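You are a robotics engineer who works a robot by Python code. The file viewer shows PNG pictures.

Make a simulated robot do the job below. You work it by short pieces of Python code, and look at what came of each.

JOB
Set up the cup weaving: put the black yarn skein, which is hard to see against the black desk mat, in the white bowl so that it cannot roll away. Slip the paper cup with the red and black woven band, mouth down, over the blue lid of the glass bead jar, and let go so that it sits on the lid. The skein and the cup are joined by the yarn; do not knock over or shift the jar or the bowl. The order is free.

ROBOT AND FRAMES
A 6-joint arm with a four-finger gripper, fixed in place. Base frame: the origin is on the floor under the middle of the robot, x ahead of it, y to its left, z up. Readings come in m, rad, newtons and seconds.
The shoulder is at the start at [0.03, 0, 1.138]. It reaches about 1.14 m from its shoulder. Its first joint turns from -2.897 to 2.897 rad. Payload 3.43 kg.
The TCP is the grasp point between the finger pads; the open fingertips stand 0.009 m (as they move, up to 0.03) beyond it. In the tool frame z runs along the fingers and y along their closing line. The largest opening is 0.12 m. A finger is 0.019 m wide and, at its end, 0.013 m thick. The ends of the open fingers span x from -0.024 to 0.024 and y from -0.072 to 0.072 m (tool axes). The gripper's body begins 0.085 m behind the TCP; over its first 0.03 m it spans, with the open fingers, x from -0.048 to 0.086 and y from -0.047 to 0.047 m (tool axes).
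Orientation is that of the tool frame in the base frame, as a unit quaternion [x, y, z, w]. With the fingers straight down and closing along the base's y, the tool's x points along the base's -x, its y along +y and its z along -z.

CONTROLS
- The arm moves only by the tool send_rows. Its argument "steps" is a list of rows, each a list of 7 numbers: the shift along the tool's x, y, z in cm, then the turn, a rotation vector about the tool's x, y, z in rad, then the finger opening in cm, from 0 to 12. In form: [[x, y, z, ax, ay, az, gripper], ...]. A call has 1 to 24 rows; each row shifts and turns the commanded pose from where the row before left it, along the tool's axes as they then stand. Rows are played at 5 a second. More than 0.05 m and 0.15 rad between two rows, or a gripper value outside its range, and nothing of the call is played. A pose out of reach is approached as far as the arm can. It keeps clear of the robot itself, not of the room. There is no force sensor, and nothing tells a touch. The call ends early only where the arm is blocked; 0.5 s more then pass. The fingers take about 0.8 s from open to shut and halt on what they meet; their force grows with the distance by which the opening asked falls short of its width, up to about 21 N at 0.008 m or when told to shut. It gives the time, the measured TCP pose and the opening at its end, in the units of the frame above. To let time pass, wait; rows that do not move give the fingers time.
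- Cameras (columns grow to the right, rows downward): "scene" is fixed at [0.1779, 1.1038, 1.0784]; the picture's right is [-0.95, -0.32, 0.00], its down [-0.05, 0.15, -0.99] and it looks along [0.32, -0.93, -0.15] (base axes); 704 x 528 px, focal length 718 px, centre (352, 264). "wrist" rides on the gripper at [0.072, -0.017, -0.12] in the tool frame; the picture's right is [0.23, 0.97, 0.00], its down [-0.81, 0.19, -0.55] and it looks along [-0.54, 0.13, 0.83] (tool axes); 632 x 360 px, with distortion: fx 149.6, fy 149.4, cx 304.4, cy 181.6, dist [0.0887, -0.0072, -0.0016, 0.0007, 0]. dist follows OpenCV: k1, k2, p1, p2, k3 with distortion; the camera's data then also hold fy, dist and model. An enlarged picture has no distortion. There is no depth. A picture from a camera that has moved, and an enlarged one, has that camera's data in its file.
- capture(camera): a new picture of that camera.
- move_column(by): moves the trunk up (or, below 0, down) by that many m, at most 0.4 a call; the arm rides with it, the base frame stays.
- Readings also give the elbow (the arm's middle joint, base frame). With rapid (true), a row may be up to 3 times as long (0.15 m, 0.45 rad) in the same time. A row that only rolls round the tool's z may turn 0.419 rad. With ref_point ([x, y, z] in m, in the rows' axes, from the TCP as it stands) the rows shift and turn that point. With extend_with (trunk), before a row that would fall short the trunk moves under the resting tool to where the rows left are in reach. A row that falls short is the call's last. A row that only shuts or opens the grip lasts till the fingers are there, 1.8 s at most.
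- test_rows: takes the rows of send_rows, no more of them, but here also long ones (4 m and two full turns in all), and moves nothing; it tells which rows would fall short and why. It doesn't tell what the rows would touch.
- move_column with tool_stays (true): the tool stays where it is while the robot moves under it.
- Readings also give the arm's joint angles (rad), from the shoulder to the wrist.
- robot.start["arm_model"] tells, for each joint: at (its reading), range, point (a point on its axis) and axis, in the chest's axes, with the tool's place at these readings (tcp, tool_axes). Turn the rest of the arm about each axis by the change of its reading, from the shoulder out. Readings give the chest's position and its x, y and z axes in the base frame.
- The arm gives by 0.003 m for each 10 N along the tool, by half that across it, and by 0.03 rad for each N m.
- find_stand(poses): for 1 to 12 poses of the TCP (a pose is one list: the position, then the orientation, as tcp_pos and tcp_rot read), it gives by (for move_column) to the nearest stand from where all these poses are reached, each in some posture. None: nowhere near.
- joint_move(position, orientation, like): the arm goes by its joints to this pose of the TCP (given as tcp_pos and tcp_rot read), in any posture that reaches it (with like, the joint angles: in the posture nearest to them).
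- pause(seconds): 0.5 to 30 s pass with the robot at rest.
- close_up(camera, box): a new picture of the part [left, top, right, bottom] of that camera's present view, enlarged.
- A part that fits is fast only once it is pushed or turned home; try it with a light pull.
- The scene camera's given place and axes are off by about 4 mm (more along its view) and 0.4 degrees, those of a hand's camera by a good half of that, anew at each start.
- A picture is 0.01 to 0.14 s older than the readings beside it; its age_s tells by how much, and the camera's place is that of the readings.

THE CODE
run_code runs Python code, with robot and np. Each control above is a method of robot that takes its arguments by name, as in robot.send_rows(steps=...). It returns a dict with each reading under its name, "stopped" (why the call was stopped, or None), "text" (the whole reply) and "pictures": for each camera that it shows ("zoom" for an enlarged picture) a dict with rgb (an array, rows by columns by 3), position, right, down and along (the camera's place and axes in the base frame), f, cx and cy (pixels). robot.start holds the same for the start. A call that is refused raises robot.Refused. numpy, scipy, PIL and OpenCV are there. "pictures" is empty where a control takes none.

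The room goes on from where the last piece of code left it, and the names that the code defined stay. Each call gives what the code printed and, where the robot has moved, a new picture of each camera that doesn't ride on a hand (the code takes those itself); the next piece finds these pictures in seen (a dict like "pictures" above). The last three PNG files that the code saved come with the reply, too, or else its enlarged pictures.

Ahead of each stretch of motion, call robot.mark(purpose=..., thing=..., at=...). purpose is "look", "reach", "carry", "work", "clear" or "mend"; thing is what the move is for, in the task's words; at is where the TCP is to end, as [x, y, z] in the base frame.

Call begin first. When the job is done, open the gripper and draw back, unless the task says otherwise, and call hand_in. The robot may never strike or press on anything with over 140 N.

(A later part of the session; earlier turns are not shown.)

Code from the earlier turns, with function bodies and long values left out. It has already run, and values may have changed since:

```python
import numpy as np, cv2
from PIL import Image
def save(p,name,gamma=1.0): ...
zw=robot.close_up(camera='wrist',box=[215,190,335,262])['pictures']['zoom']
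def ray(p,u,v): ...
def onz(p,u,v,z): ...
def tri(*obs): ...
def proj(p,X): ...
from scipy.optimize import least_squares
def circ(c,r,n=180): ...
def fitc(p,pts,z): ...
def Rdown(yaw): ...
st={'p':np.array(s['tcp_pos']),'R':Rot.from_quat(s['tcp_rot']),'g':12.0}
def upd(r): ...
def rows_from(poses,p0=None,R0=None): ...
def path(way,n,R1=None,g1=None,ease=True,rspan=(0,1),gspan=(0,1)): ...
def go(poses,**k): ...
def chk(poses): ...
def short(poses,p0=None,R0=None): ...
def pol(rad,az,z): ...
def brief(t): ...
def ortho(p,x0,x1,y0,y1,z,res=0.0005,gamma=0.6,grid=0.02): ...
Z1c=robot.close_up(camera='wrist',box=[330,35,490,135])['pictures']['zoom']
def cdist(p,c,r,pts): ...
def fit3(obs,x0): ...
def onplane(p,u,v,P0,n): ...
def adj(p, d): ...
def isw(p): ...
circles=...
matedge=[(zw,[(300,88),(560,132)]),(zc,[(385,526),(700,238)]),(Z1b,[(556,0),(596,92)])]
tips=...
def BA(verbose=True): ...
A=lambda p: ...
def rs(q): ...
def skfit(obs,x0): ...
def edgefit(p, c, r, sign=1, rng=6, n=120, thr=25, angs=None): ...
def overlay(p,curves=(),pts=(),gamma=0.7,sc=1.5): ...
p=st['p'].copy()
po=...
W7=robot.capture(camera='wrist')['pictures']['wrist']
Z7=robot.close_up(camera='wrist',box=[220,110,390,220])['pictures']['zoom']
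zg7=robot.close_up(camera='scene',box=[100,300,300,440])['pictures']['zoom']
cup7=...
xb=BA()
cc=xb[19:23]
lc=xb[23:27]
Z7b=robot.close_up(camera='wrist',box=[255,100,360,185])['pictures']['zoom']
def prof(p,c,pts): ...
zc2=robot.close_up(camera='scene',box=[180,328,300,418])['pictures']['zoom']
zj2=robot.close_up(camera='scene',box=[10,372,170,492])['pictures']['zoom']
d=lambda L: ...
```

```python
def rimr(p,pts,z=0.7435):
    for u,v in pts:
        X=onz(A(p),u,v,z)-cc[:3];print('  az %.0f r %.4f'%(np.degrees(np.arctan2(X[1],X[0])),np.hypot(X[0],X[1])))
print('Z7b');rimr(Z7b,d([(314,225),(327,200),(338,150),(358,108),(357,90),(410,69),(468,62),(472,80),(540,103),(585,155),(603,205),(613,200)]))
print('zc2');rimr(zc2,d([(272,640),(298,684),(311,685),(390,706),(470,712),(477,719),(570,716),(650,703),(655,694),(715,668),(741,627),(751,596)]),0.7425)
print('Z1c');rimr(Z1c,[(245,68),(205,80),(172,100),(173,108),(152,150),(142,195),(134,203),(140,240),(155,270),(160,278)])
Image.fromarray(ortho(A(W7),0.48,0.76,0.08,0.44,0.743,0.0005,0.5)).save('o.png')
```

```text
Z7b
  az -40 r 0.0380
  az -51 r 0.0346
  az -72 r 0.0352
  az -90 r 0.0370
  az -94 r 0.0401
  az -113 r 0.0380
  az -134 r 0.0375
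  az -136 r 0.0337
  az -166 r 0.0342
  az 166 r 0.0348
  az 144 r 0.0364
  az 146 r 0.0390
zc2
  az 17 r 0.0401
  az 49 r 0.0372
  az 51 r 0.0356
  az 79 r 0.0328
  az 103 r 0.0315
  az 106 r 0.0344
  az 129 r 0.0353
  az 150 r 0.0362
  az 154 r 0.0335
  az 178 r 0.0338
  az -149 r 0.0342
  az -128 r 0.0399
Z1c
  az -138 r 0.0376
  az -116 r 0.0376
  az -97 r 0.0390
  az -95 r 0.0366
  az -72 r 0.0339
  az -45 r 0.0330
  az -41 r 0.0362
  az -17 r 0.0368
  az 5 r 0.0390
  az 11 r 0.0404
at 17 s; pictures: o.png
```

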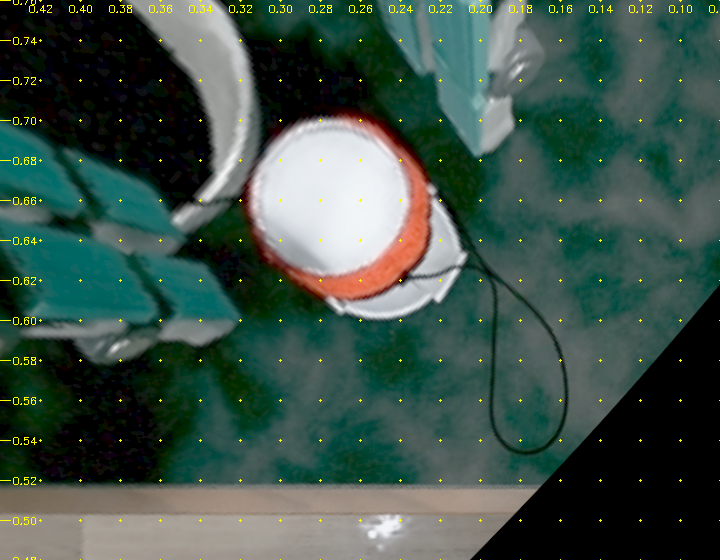

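```python
tg=np.array([0.6362,0.2484,0.8255])
robot.mark(purpose='reach',thing='paper cup with the red and black woven band',at=tg.tolist())
po=path([tg],6,Rdown(0.6),7.4)+[(tg,Rdown(0.6),5.8),(tg,Rdown(0.6),5.8)]
go(po)
Z8=robot.close_up(camera='wrist',box=[220,110,390,230])['pictures']['zoom'];save(Z8,'z1.png',0.8)
zg8=robot.close_up(camera='scene',box=[170,310,310,420])['pictures']['zoom'];save(zg8,'z2.png',0.6)
```

```text
t 19.7 pos [0.635, 0.249, 0.8259] rot [-0.298, 0.955, 0.0, 0.001] open 0.06 stopped None elbow [0.3383, 0.1247, 1.3887] q [-0.389, 0.925, 0.0, 2.539, 0.002, 1.566, -0.215]
at 20 s; pictures: scene, z1.png, z2.png
```

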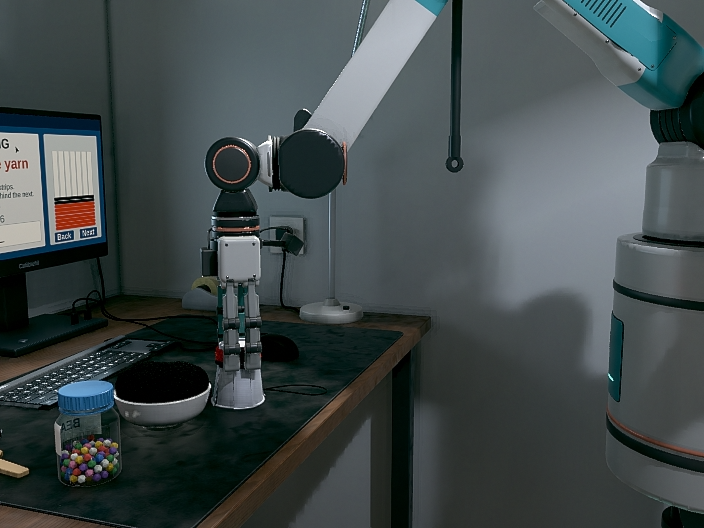

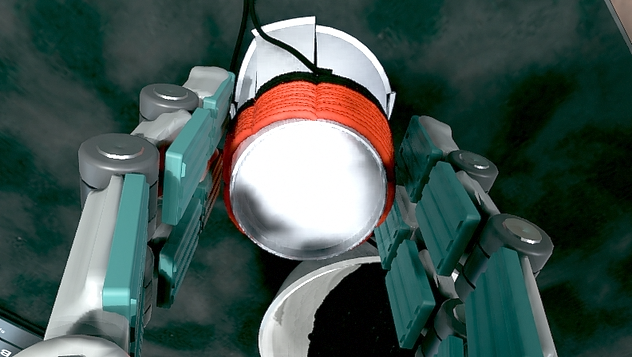

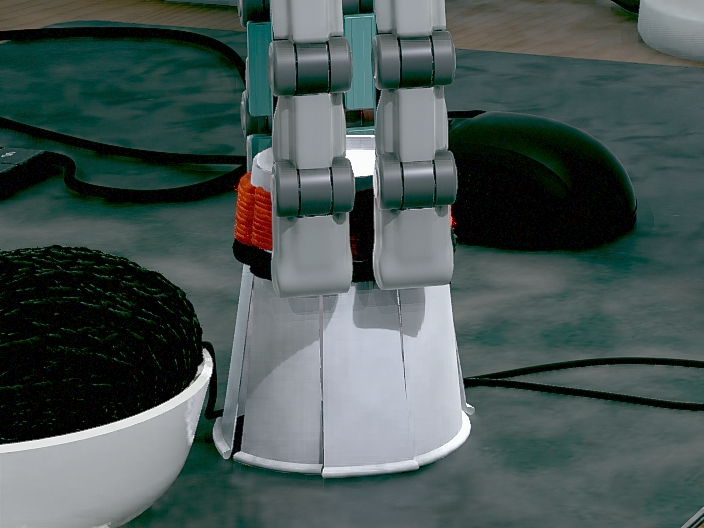

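```python
W8=robot.capture(camera='wrist')['pictures']['wrist']
carry=path([[0.632,0.252,0.88],[0.622,0.30,0.932],[0.622,0.39,0.945],[0.65,0.47,0.945],[0.6763,0.509,0.94]],20,Rdown(0.6))
im=cv2.resize(((W8['rgb']/255.)**0.7*255).astype(np.uint8),None,fx=2,fy=2,interpolation=cv2.INTER_CUBIC)
for i,(q,_,_) in enumerate(carry):
    if i%2: continue
    uv=proj(A(W8),circ(lc[:3]-(q-st['p']),lc[3],40))*2
    cv2.polylines(im,[uv.astype(np.int32)],True,(255,255,0),1);cv2.putText(im,str(i),tuple(uv.mean(0).astype(int)),0,0.4,(255,0,255),1)
    print(i,q)
Image.fromarray(im[100:650,400:1100]).save('w.png')
chk(carry)
```

```text
0 [0.6349 0.249  0.8311]
2 [0.6339 0.2498 0.8548]
4 [0.6306 0.2552 0.8907]
6 [0.6231 0.2864 0.9253]
8 [0.622  0.3243 0.938 ]
10 [0.622  0.3691 0.9442]
12 [0.625  0.4117 0.945 ]
14 [0.6415 0.4528 0.945 ]
16 [0.6599 0.4871 0.9438]
18 [0.6733 0.5053 0.9407]
max step 2.4119848943399376 max turn 0.0003294848703796259
every row is in reach
at 20 s; pictures: scene, w.png
```

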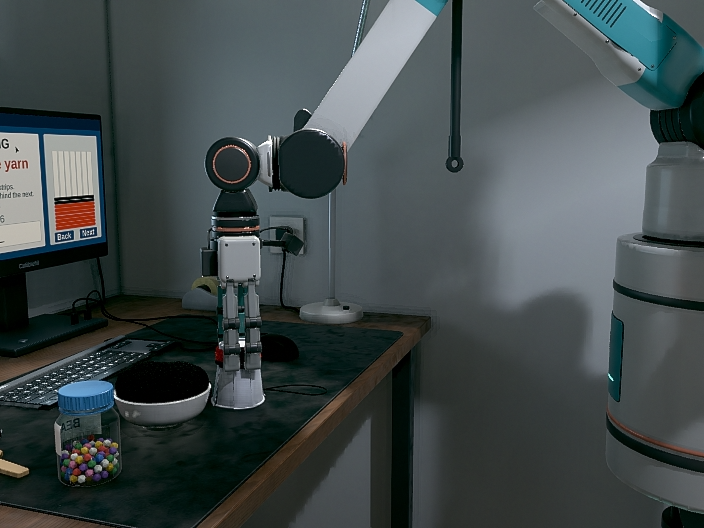

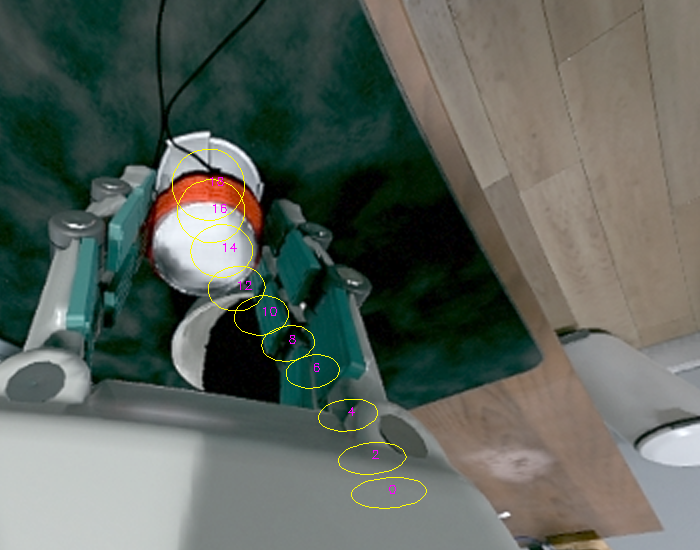

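```python
robot.mark(purpose='carry',thing='paper cup with the red and black woven band',at=[0.6763,0.509,0.875])
po=path([[0.633,0.251,0.875],[0.622,0.29,0.928],[0.62,0.36,0.942]],12,Rdown(1.05),rspan=(0.2,1))
chk(po);go(po)
W9=robot.capture(camera='wrist')['pictures']['wrist'];save(W9,'w.png',0.6)
Z9=robot.close_up(camera='wrist',box=[220,110,390,250])['pictures']['zoom'];save(Z9,'z1.png',0.8)
zg9=robot.close_up(camera='scene',box=[40,240,360,480])['pictures']['zoom'];save(zg9,'z2.png',0.55)
```

```text
max step 2.1685913957618217 max turn 0.0572363043863152
every row is in reach
t 22.6 pos [0.6205, 0.3591, 0.9422] rot [-0.497, 0.868, -0.001, 0.0] open 0.0597 stopped None elbow [0.2803, 0.1543, 1.4373] q [-0.546, 0.778, 0.0, 2.265, -0.002, 1.567, -0.494]
at 23 s; pictures: scene, w.png, z1.png, z2.png
```

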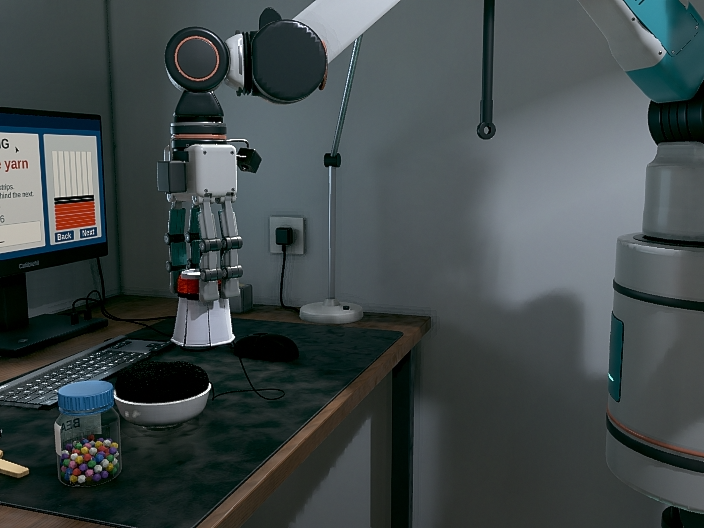

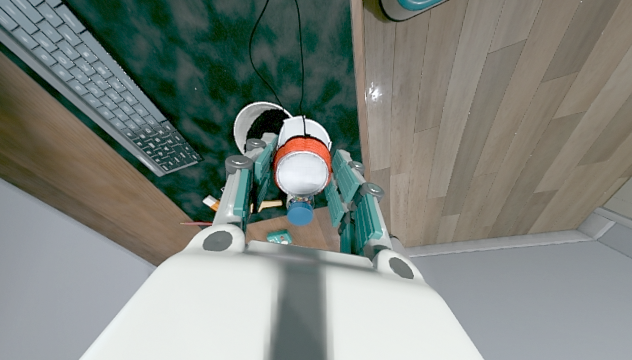

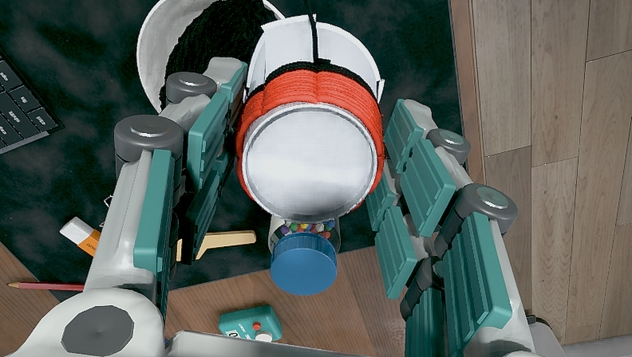

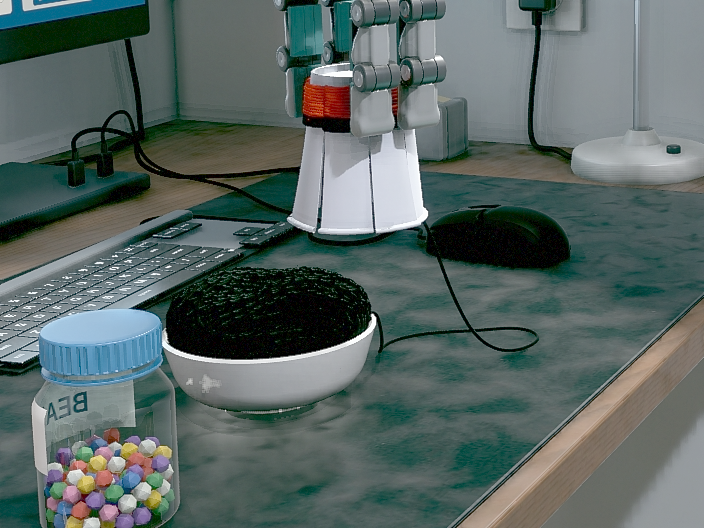

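```python
Z9l=robot.close_up(camera='wrist',box=[250,180,356,240])['pictures']['zoom']
overlay(Z9l,[circ(lc[:3],lc[3],60)],gamma=0.7).save('z1.png')
Z9c=robot.close_up(camera='wrist',box=[240,108,370,204])['pictures']['zoom']
cn=st['p']+[0,0,0.0]
overlay(Z9c,[circ(cn,0.0259,60),circ(cn-[0,0,0.0825],0.038,60)],gamma=0.9).save('z2.png')
zc9=robot.close_up(camera='scene',box=[145,262,265,355])['pictures']['zoom']
overlay(zc9,[circ(cn,0.0259,60),circ(cn-[0,0,0.0825],0.038,60)],gamma=0.8).save('z3.png')
```

```text
at 23 s; pictures: z1.png, z2.png, z3.png
```

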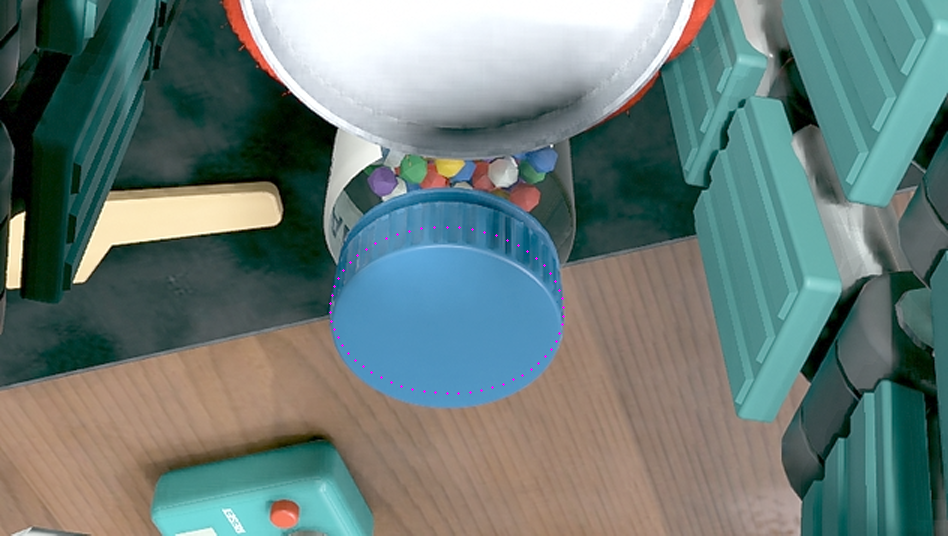

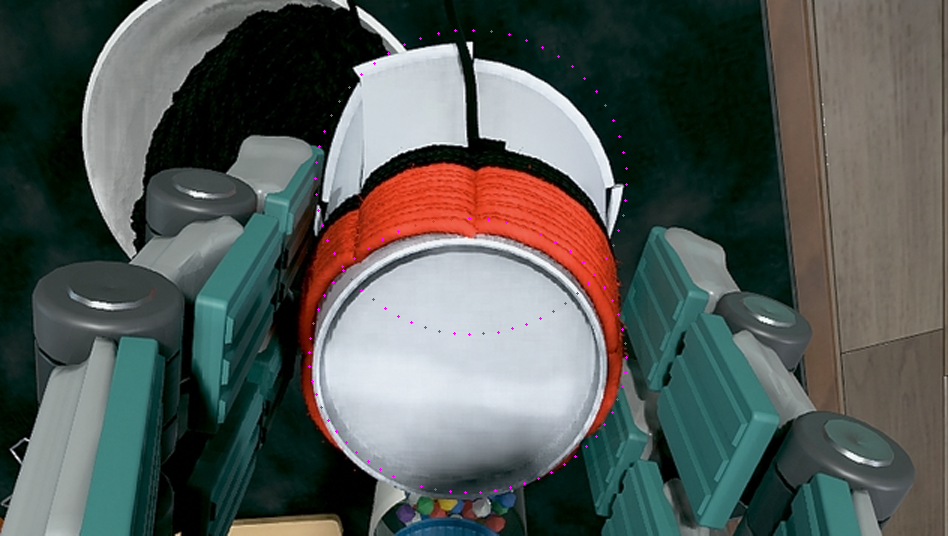

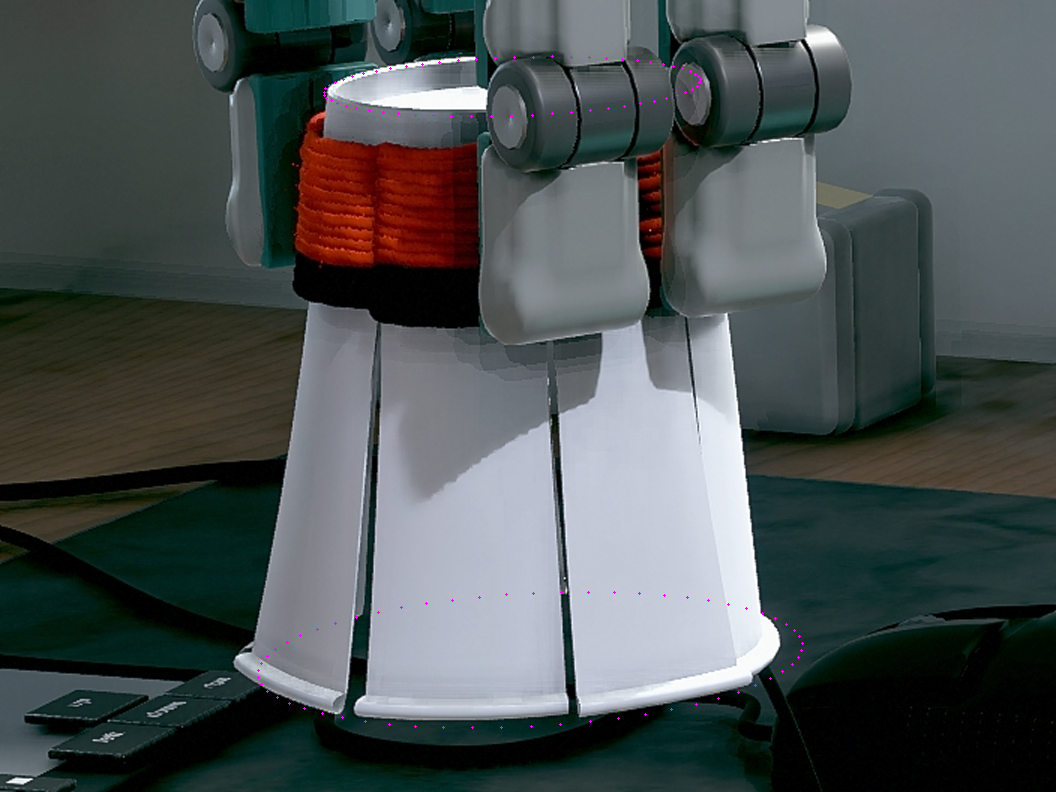

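```python
lid9=d([(332,325),(345,289),(385,257),(447,243),(510,257),(550,290),(562,325),(548,366),(508,396),(450,408),(390,397),(348,367)])
circles['lid']['obs'].append((Z9l,lid9))
cup9=d([(313,365),(325,308),(370,260),(460,234),(540,255),(590,305),(607,365),(595,420),(550,472),(465,500),(385,480),(332,430)])
cup9s=d([(327,92),(345,76),(400,63),(470,58),(350,104),(410,110),(470,111)])
circles['cup9']=dict(x0=[0.621,0.36,0.941,0.0258],obs=[(Z9c,cup9),(zc9,cup9s)])
def vkey(p): return tuple(np.round(p['position'],4))
def BA2():
    global Aview
    names=list(circles)
    views=sorted({vkey(p) for n in names for p,_ in circles[n]['obs'] if isw(p)})
    n0=15+4*len(names)
    x0=np.r_[np.zeros(12),[0.515,0.0,0.742],np.concatenate([circles[n]['x0'] for n in names]),np.zeros(6*len(views))]
    def mk(x):
        def A_(p):
            if not isw(p): return adj(p,x[:6])
            dd=x[6:12].copy()
            if vkey(p) in views: k=n0+6*views.index(vkey(p));dd=dd+x[k:k+6]
            return adj(p,dd)
        return A_
    def res(x):
        A_=mk(x)
        r=[x[:3]/np.array([0.003,0.003,0.006]),x[3:6]/0.005,x[6:9]/0.002,x[9:12]/0.003,(x[n0:].reshape(-1,6)/np.array([.0008]*3+[.003]*3)).ravel()]
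        for i,n in enumerate(names):
            c=x[15+4*i:19+4*i]
            for p,pts in circles[n]['obs']:
                r.append(cdist(A_(p),c[:3],c[3],pts)/(0.0012 if p is zw else 0.0006))
            if n.startswith('cup') and n!='cup': r.append([(c[3]-x[22])/0.0001])
        for p,pts in matedge:
            for u,v in pts:
                X=onz(A_(p),u,v,x[14]);r.append([(X[0]-x[12]-x[13]*(X[1]-0.3))/0.002])
        for k,(p,u,v,X) in enumerate(tips):
            e=(proj(A_(p),X)[0]-[u,v])*np.linalg.norm(X-p['position'])/p['f'];r.append(e/np.array([0.0015,0.0015 if k<2 else 0.002]))
        return np.concatenate(r)
    r=least_squares(res,x0,x_scale=0.001,max_nfev=15)
    x=r.x;sd=np.sqrt(np.diag(np.linalg.inv(r.jac.T@r.jac)))
    print('cost',r.cost,len(r.fun));print('scene',x[:6],'wrist',x[6:12]);print('mat',x[12:15],sd[12:15])
    for i,n in enumerate(names):
        print(n,x[15+4*i:19+4*i],sd[15+4*i:19+4*i]);circles[n]['x0']=x[15+4*i:19+4*i].copy()
    print(x[n0:].reshape(-1,6))
    Aview=mk(x);return x
xb=BA2();A=Aview
lc=circles['lid']['x0']
print('cup top in tool',st['R'].inv().apply(circles['cup9']['x0'][:3]-st['p']),'in base',circles['cup9']['x0'][:3]-st['p'])
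```

```text
cost 64.12055790144865 189
scene [-0.0017 -0.0018 -0.0014  0.0037  0.0033  0.0003] wrist [ 0.0033  0.0008  0.0002  0.0032 -0.0017 -0.0022]
mat [ 0.5145 -0.0055  0.7424] [0.0016 0.0067 0.0019]
bowl [0.6852 0.3589 0.7884 0.0602] [0.0012 0.0014 0.0012 0.0003]
cup [0.6337 0.2509 0.8258 0.0259] [0.001  0.0015 0.0011 0.0001]
lid [0.6737 0.5125 0.8391 0.0271] [0.0013 0.0015 0.0012 0.0001]
cup9 [0.6193 0.3605 0.9419 0.0258] [0.0012 0.0015 0.001  0.0002]
[[-0.0001 -0.0001  0.      0.0011 -0.0009  0.0007]
 [ 0.      0.0001 -0.0002 -0.0002 -0.0002 -0.0002]
 [-0.0001 -0.0007 -0.0013  0.0057  0.0003  0.0001]
 [ 0.0003  0.0009  0.0002 -0.0023  0.0007  0.0001]
 [ 0.0005 -0.      0.0013 -0.0011 -0.0015 -0.0029]]
cup top in tool [-0.0006  0.0018  0.0003] in base [-0.0012  0.0014 -0.0003]
at 23 s; pictures: none, as the robot has not moved
```

```python
robot.mark(purpose='carry',thing='paper cup with the red and black woven band',at=[0.675,0.511,0.885])
po=path([[0.64,0.445,0.946],[0.668,0.50,0.942],[0.675,0.511,0.933]],10,Rdown(1.05))
chk(po);go(po)
W10=robot.capture(camera='wrist')['pictures']['wrist'];save(W10,'w.png',0.6)
Z10=robot.close_up(camera='wrist',box=[245,90,370,200])['pictures']['zoom']
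zc10=robot.close_up(camera='scene',box=[0,290,190,435])['pictures']['zoom']
def curves():
    return [circ(lc[:3],lc[3],60),circ([lc[0],lc[1],0.748],0.032,60),circ([lc[0],lc[1],0.803],0.032,60)]
overlay(Z10,curves(),gamma=0.6).save('z1.png')
overlay(zc10,curves()[:1],gamma=0.7).save('z2.png')
```

```text
max step 2.127711810254103 max turn 0.0012586837662849103
every row is in reach
t 25.0 pos [0.6748, 0.5121, 0.9316] rot [-0.504, 0.864, 0.001, 0.001] open 0.0597 stopped None elbow [0.316, 0.2252, 1.3392] q [-0.67, 1.073, 0.0, 1.991, 0.002, 1.564, -0.387]
at 25 s; pictures: scene, w.png, z1.png, z2.png
```

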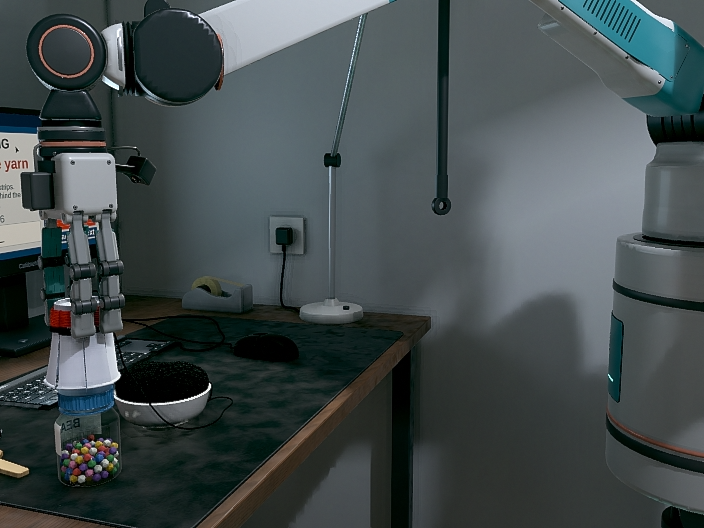

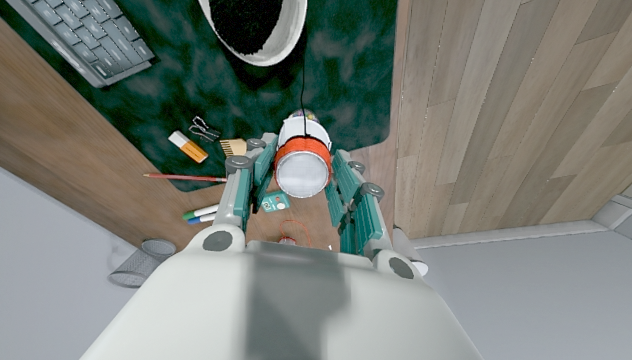

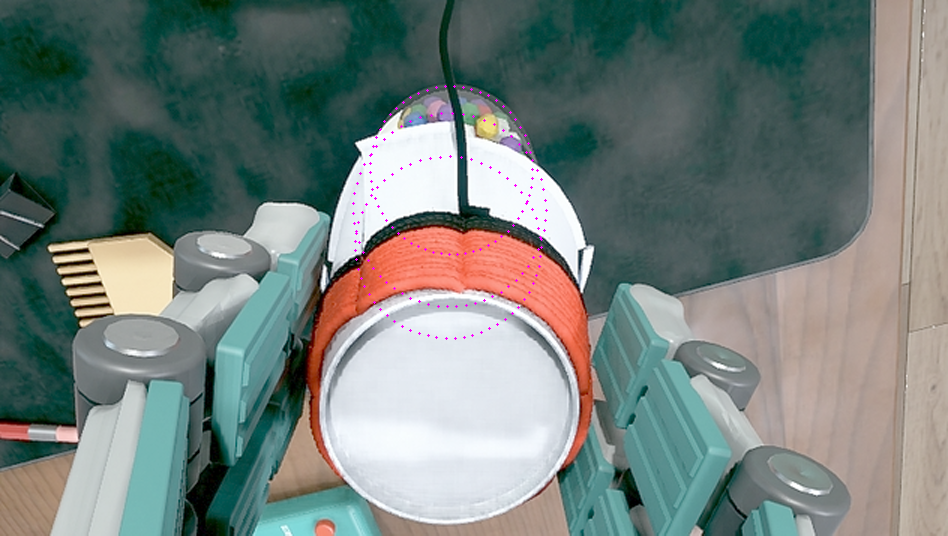

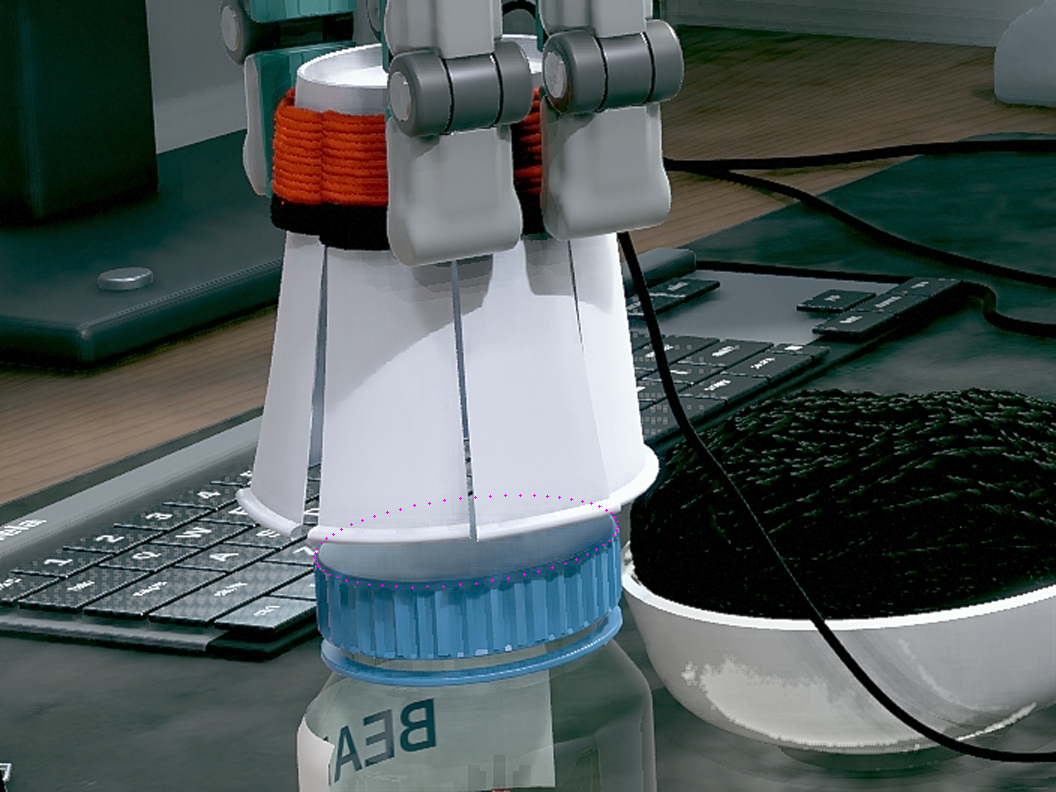

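```python
tg=st['p']+np.array([-0.0005,-0.001,-0.038])
robot.mark(purpose='carry',thing='paper cup with the red and black woven band',at=tg.tolist())
go(path([tg],8))
Z11=robot.close_up(camera='wrist',box=[245,90,370,200])['pictures']['zoom']
zc11=robot.close_up(camera='scene',box=[0,335,200,495])['pictures']['zoom']
overlay(Z11,curves(),gamma=0.7).save('z1.png')
overlay(zc11,curves(),gamma=0.7).save('z2.png')
```

```text
t 26.9 pos [0.6736, 0.5118, 0.8936] rot [-0.504, 0.864, 0.001, 0.001] open 0.0597 stopped None elbow [0.324, 0.2332, 1.3196] q [-0.67, 1.121, 0.0, 2.053, 0.002, 1.562, -0.387]
at 27 s; pictures: scene, z1.png, z2.png
```

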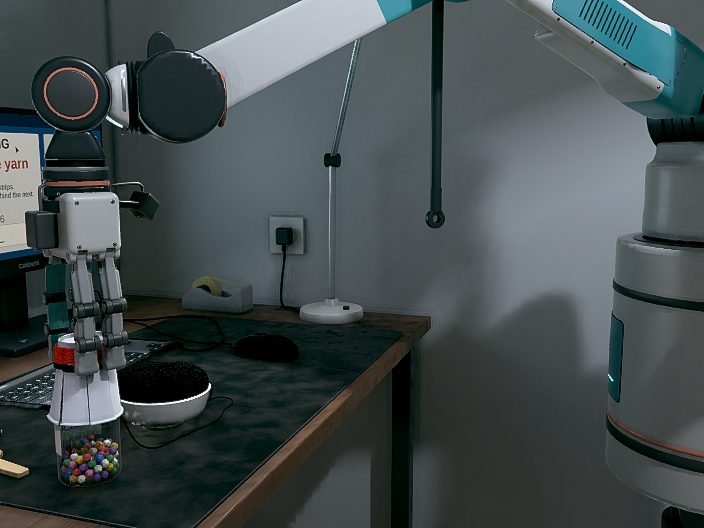

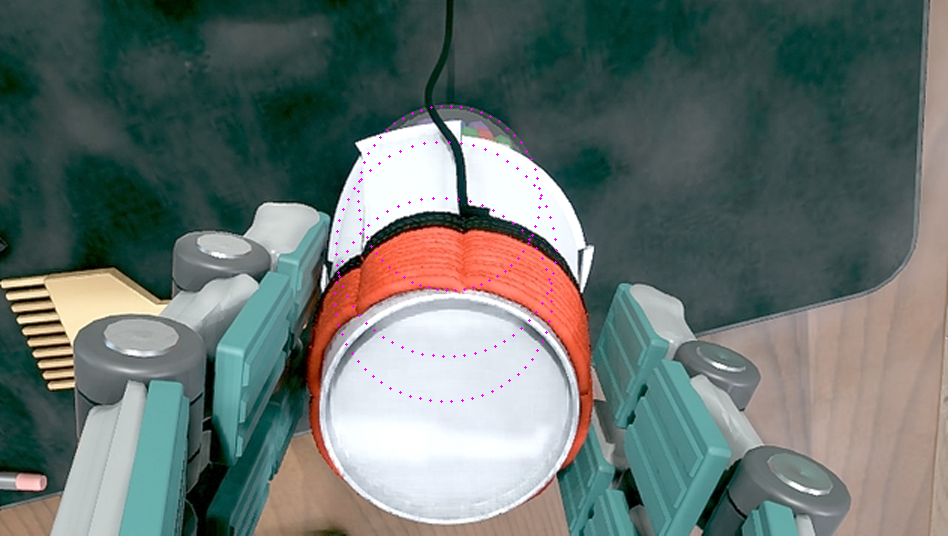

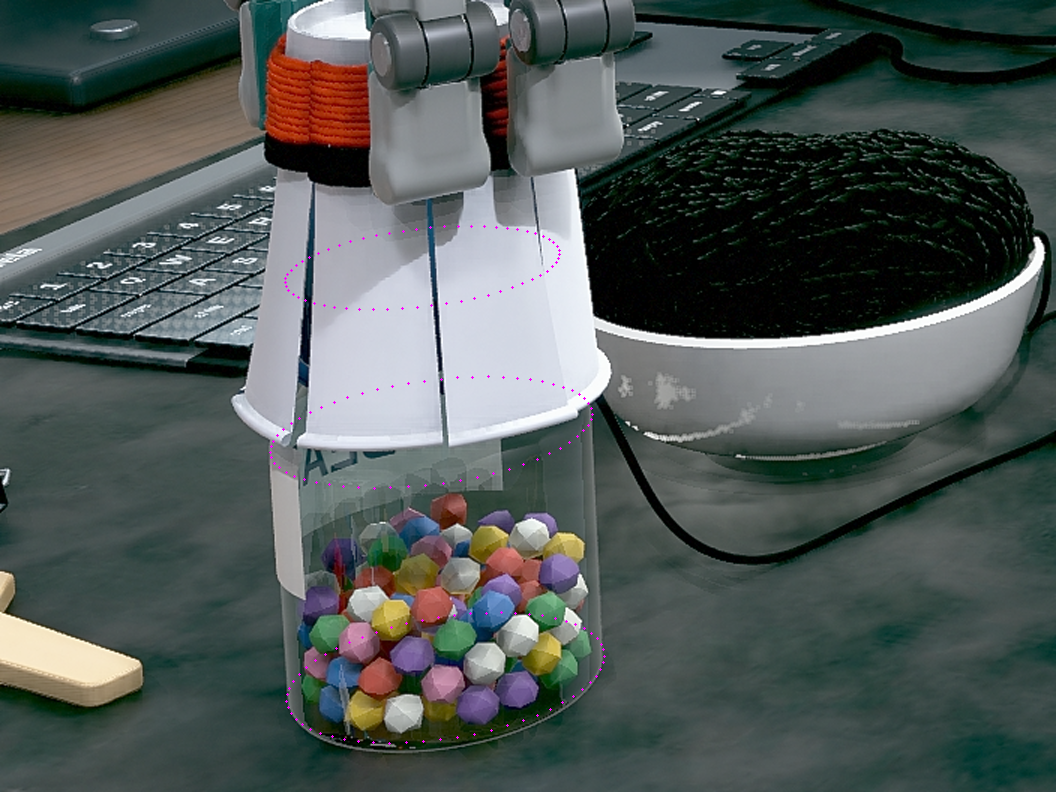

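```python
tg=st['p']+np.array([-0.0007,-0.0006,-0.012])
robot.mark(purpose='carry',thing='paper cup with the red and black woven band',at=tg.tolist())
go(path([tg],4))
Z12=robot.close_up(camera='wrist',box=[245,90,370,200])['pictures']['zoom']
zc12=robot.close_up(camera='scene',box=[0,335,200,495])['pictures']['zoom']
overlay(Z12,curves(),gamma=0.7).save('z1.png')
overlay(zc12,curves(),gamma=0.7).save('z2.png')
def shift(a,b,box):
    x0,y0,x1,y1=box
    ga=cv2.cvtColor(a['rgb'],cv2.COLOR_RGB2GRAY).astype(np.float32);gb=cv2.cvtColor(b['rgb'],cv2.COLOR_RGB2GRAY).astype(np.float32)
    m=14;T=ga[y0:y1,x0:x1];I=gb[y0-m:y1+m,x0-m:x1+m]
    r=cv2.matchTemplate(I,T,cv2.TM_CCOEFF_NORMED);_,mx,_,loc=cv2.minMaxLoc(r);return loc[0]-m,loc[1]-m,round(mx,3)
print('cup band in hand',shift(Z11,Z12,(240,130,380,210)),'mouth',shift(Z11,Z12,(330,100,400,190)),'jar',shift(zc11,zc12,(210,380,390,490)))
```

```text
t 28.0 pos [0.6738, 0.5108, 0.8822] rot [-0.504, 0.864, 0.001, 0.001] open 0.0597 stopped None elbow [0.3267, 0.2349, 1.3153] q [-0.67, 1.136, 0.0, 2.07, 0.002, 1.564, -0.387]
cup band in hand (0, 0, 0.967) mouth (0, 0, 0.998) jar (0, 0, 0.953)
at 28 s; pictures: scene, z1.png, z2.png
```

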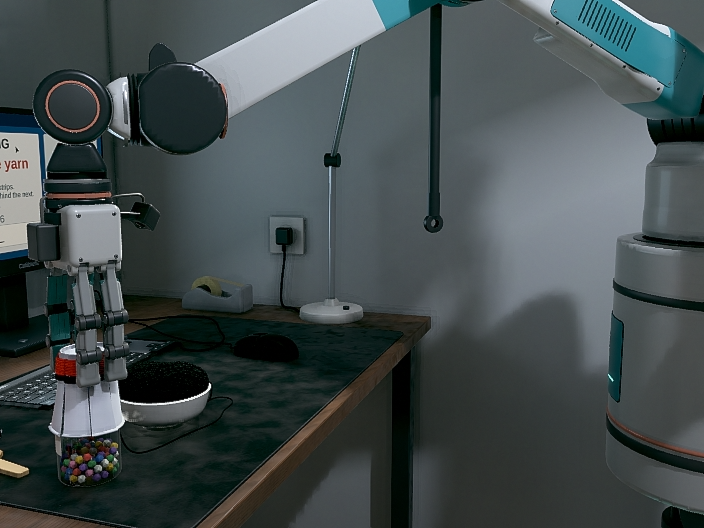

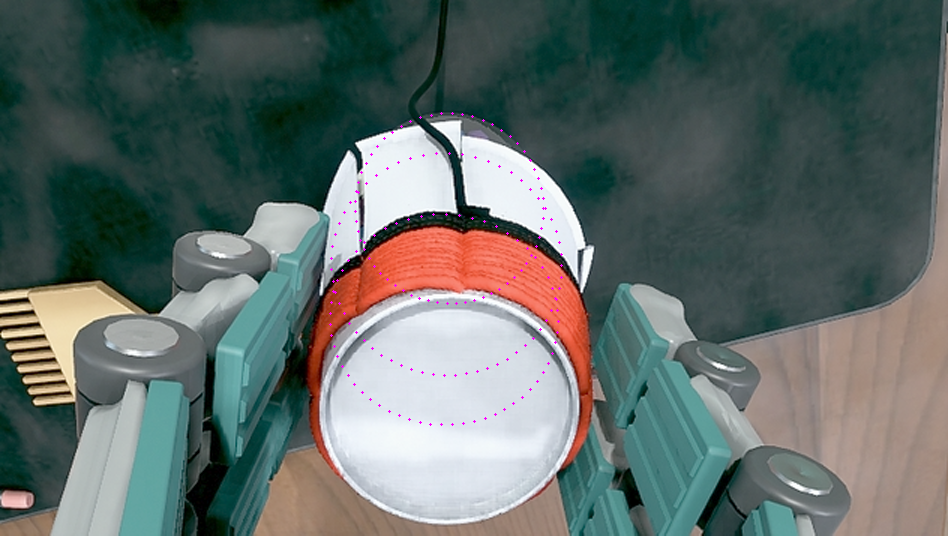

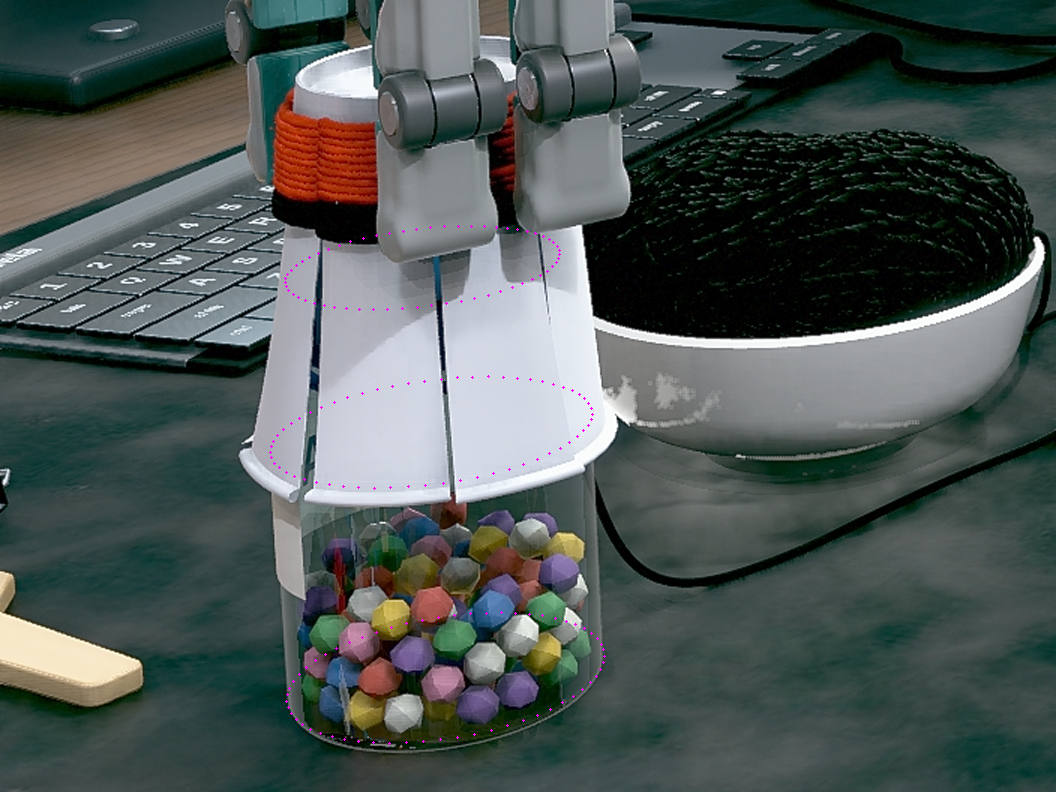

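```python
tg=st['p']+np.array([0.0007,-0.0004,-0.013])
robot.mark(purpose='carry',thing='paper cup with the red and black woven band',at=tg.tolist())
go(path([tg],5))
Z13=robot.close_up(camera='wrist',box=[245,90,370,200])['pictures']['zoom']
zc13=robot.close_up(camera='scene',box=[0,335,200,495])['pictures']['zoom']
overlay(Z13,curves(),gamma=0.7).save('z1.png')
overlay(zc13,curves(),gamma=0.7).save('z2.png')
print('cup band in hand',shift(Z11,Z13,(240,130,380,210)),'mouth',shift(Z11,Z13,(330,100,400,190)),'jar',shift(zc11,zc13,(210,410,390,490)))
```

```text
t 29.5 pos [0.6731, 0.5092, 0.8693] rot [-0.504, 0.864, 0.001, 0.001] open 0.0597 stopped None elbow [0.3276, 0.2361, 1.3064] q [-0.668, 1.154, 0.0, 2.087, 0.002, 1.562, -0.389]
cup band in hand (0, -1, 0.801) mouth (5, 0, 0.873) jar (0, 0, 0.952)
at 30 s; pictures: scene, z1.png, z2.png
```

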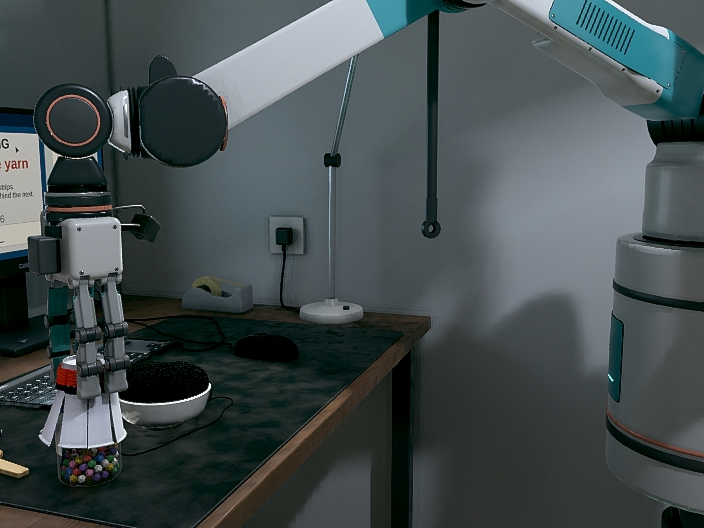

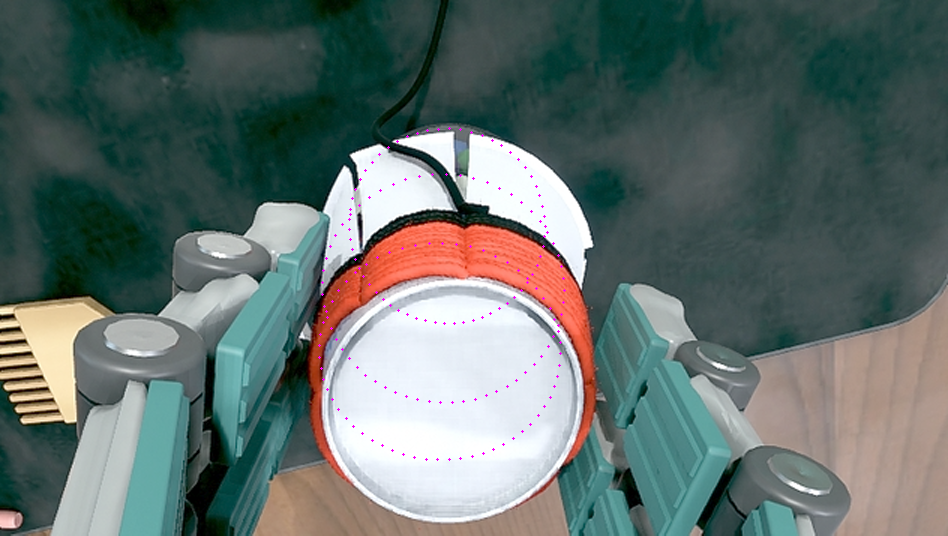

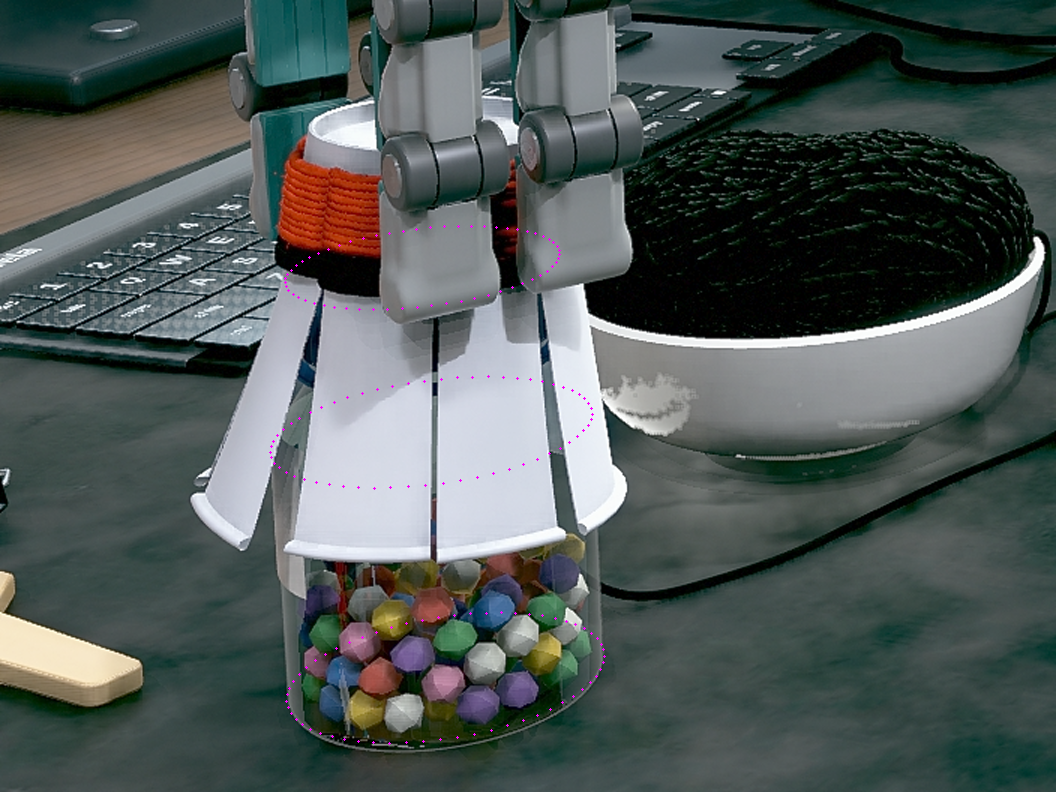

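```python
robot.mark(purpose='clear',thing='paper cup with the red and black woven band',at=[0.673,0.509,0.95])
go([(st['p'],st['R'],6.6),(st['p'],st['R'],8.2),(st['p'],st['R'],8.2)])
Z14=robot.close_up(camera='wrist',box=[245,90,370,200])['pictures']['zoom']
zc14=robot.close_up(camera='scene',box=[0,335,200,495])['pictures']['zoom']
overlay(Z14,curves(),gamma=0.7).save('z1.png')
overlay(zc14,curves(),gamma=0.7).save('z2.png')
print('jar',shift(zc11,zc14,(210,410,390,490)))
```

```text
t 30.9 pos [0.6735, 0.5098, 0.8694] rot [-0.504, 0.864, 0.0, 0.0] open 0.0818 stopped None elbow [0.3293, 0.2349, 1.3072] q [-0.668, 1.157, 0.0, 2.084, 0.002, 1.566, -0.389]
jar (0, 0, 0.959)
at 31 s; pictures: scene, z1.png, z2.png
```

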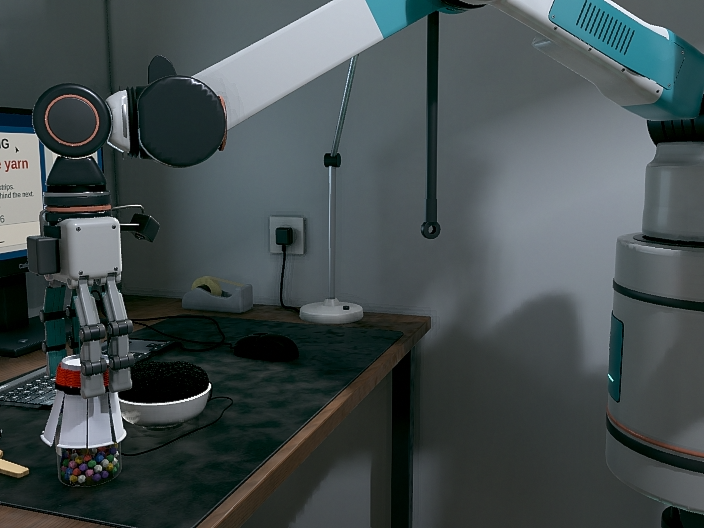

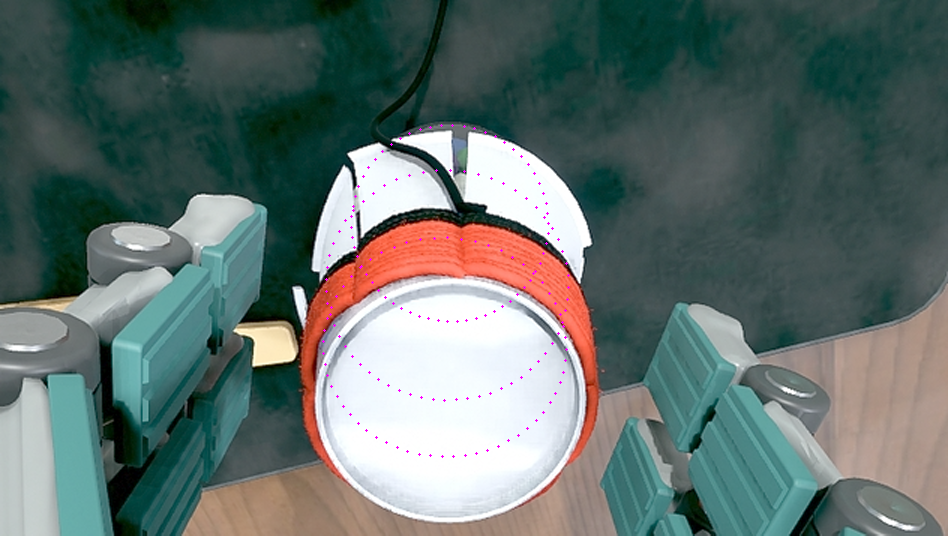

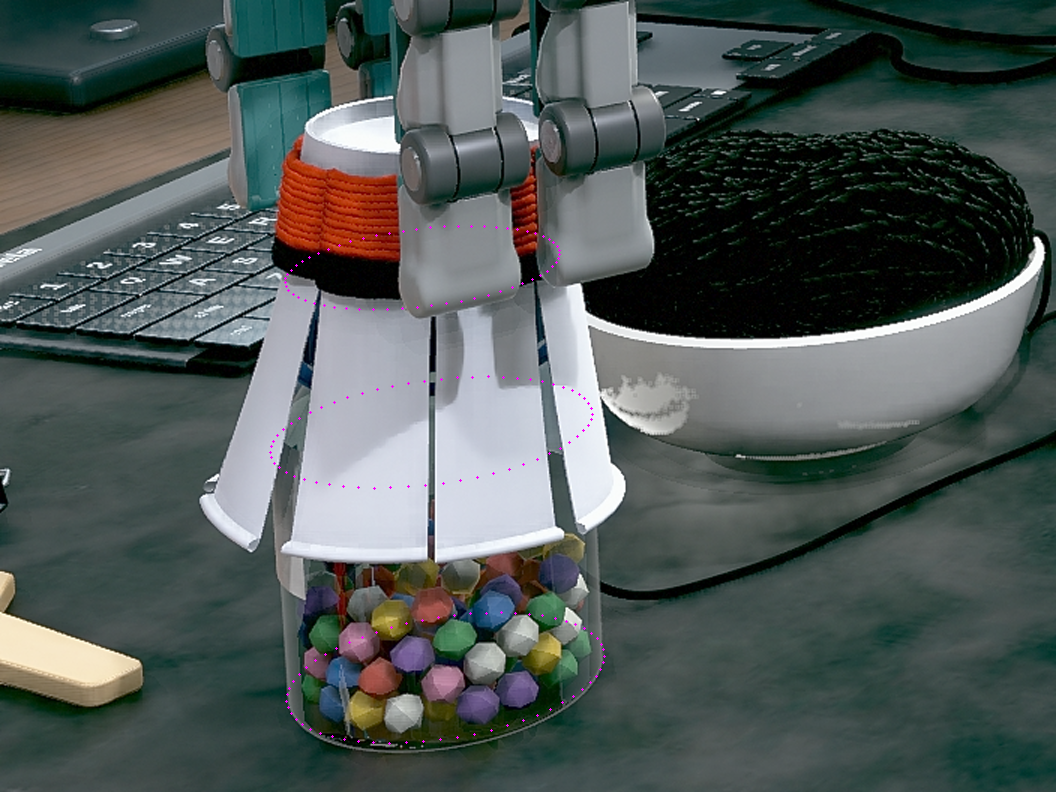

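```python
p=st['p'].copy()
end=[0.645,0.47,1.0]
robot.mark(purpose='clear',thing='paper cup with the red and black woven band',at=end)
po=path([p+[0,0,0.03],p+[0,0,0.06],end],10,None,10.0,gspan=(0.2,1))
chk(po)
if 'every row' in short(po)['text']: go(po)
W15=robot.capture(camera='wrist')['pictures']['wrist'];save(W15,'w.png',0.6)
zf1=robot.close_up(camera='scene',box=[0,320,240,500])['pictures']['zoom']
overlay(zf1,curves()+[circ(circles['bowl']['x0'][:3],circles['bowl']['x0'][3],60)],gamma=0.6).save('z1.png')
Z15=robot.close_up(camera='wrist',box=[200,40,400,210])['pictures']['zoom'];save(Z15,'z2.png',0.6)
```

```text
max step 1.9837496729048547 max turn 0.0
every row is in reach
t 33.4 pos [0.6458, 0.4698, 1.0001] rot [-0.504, 0.864, 0.0, -0.001] open 0.0991 stopped None elbow [0.282, 0.1935, 1.4052] q [-0.653, 0.874, 0.0, 1.995, -0.002, 1.567, -0.405]
at 33 s; pictures: scene, w.png, z1.png, z2.png
```

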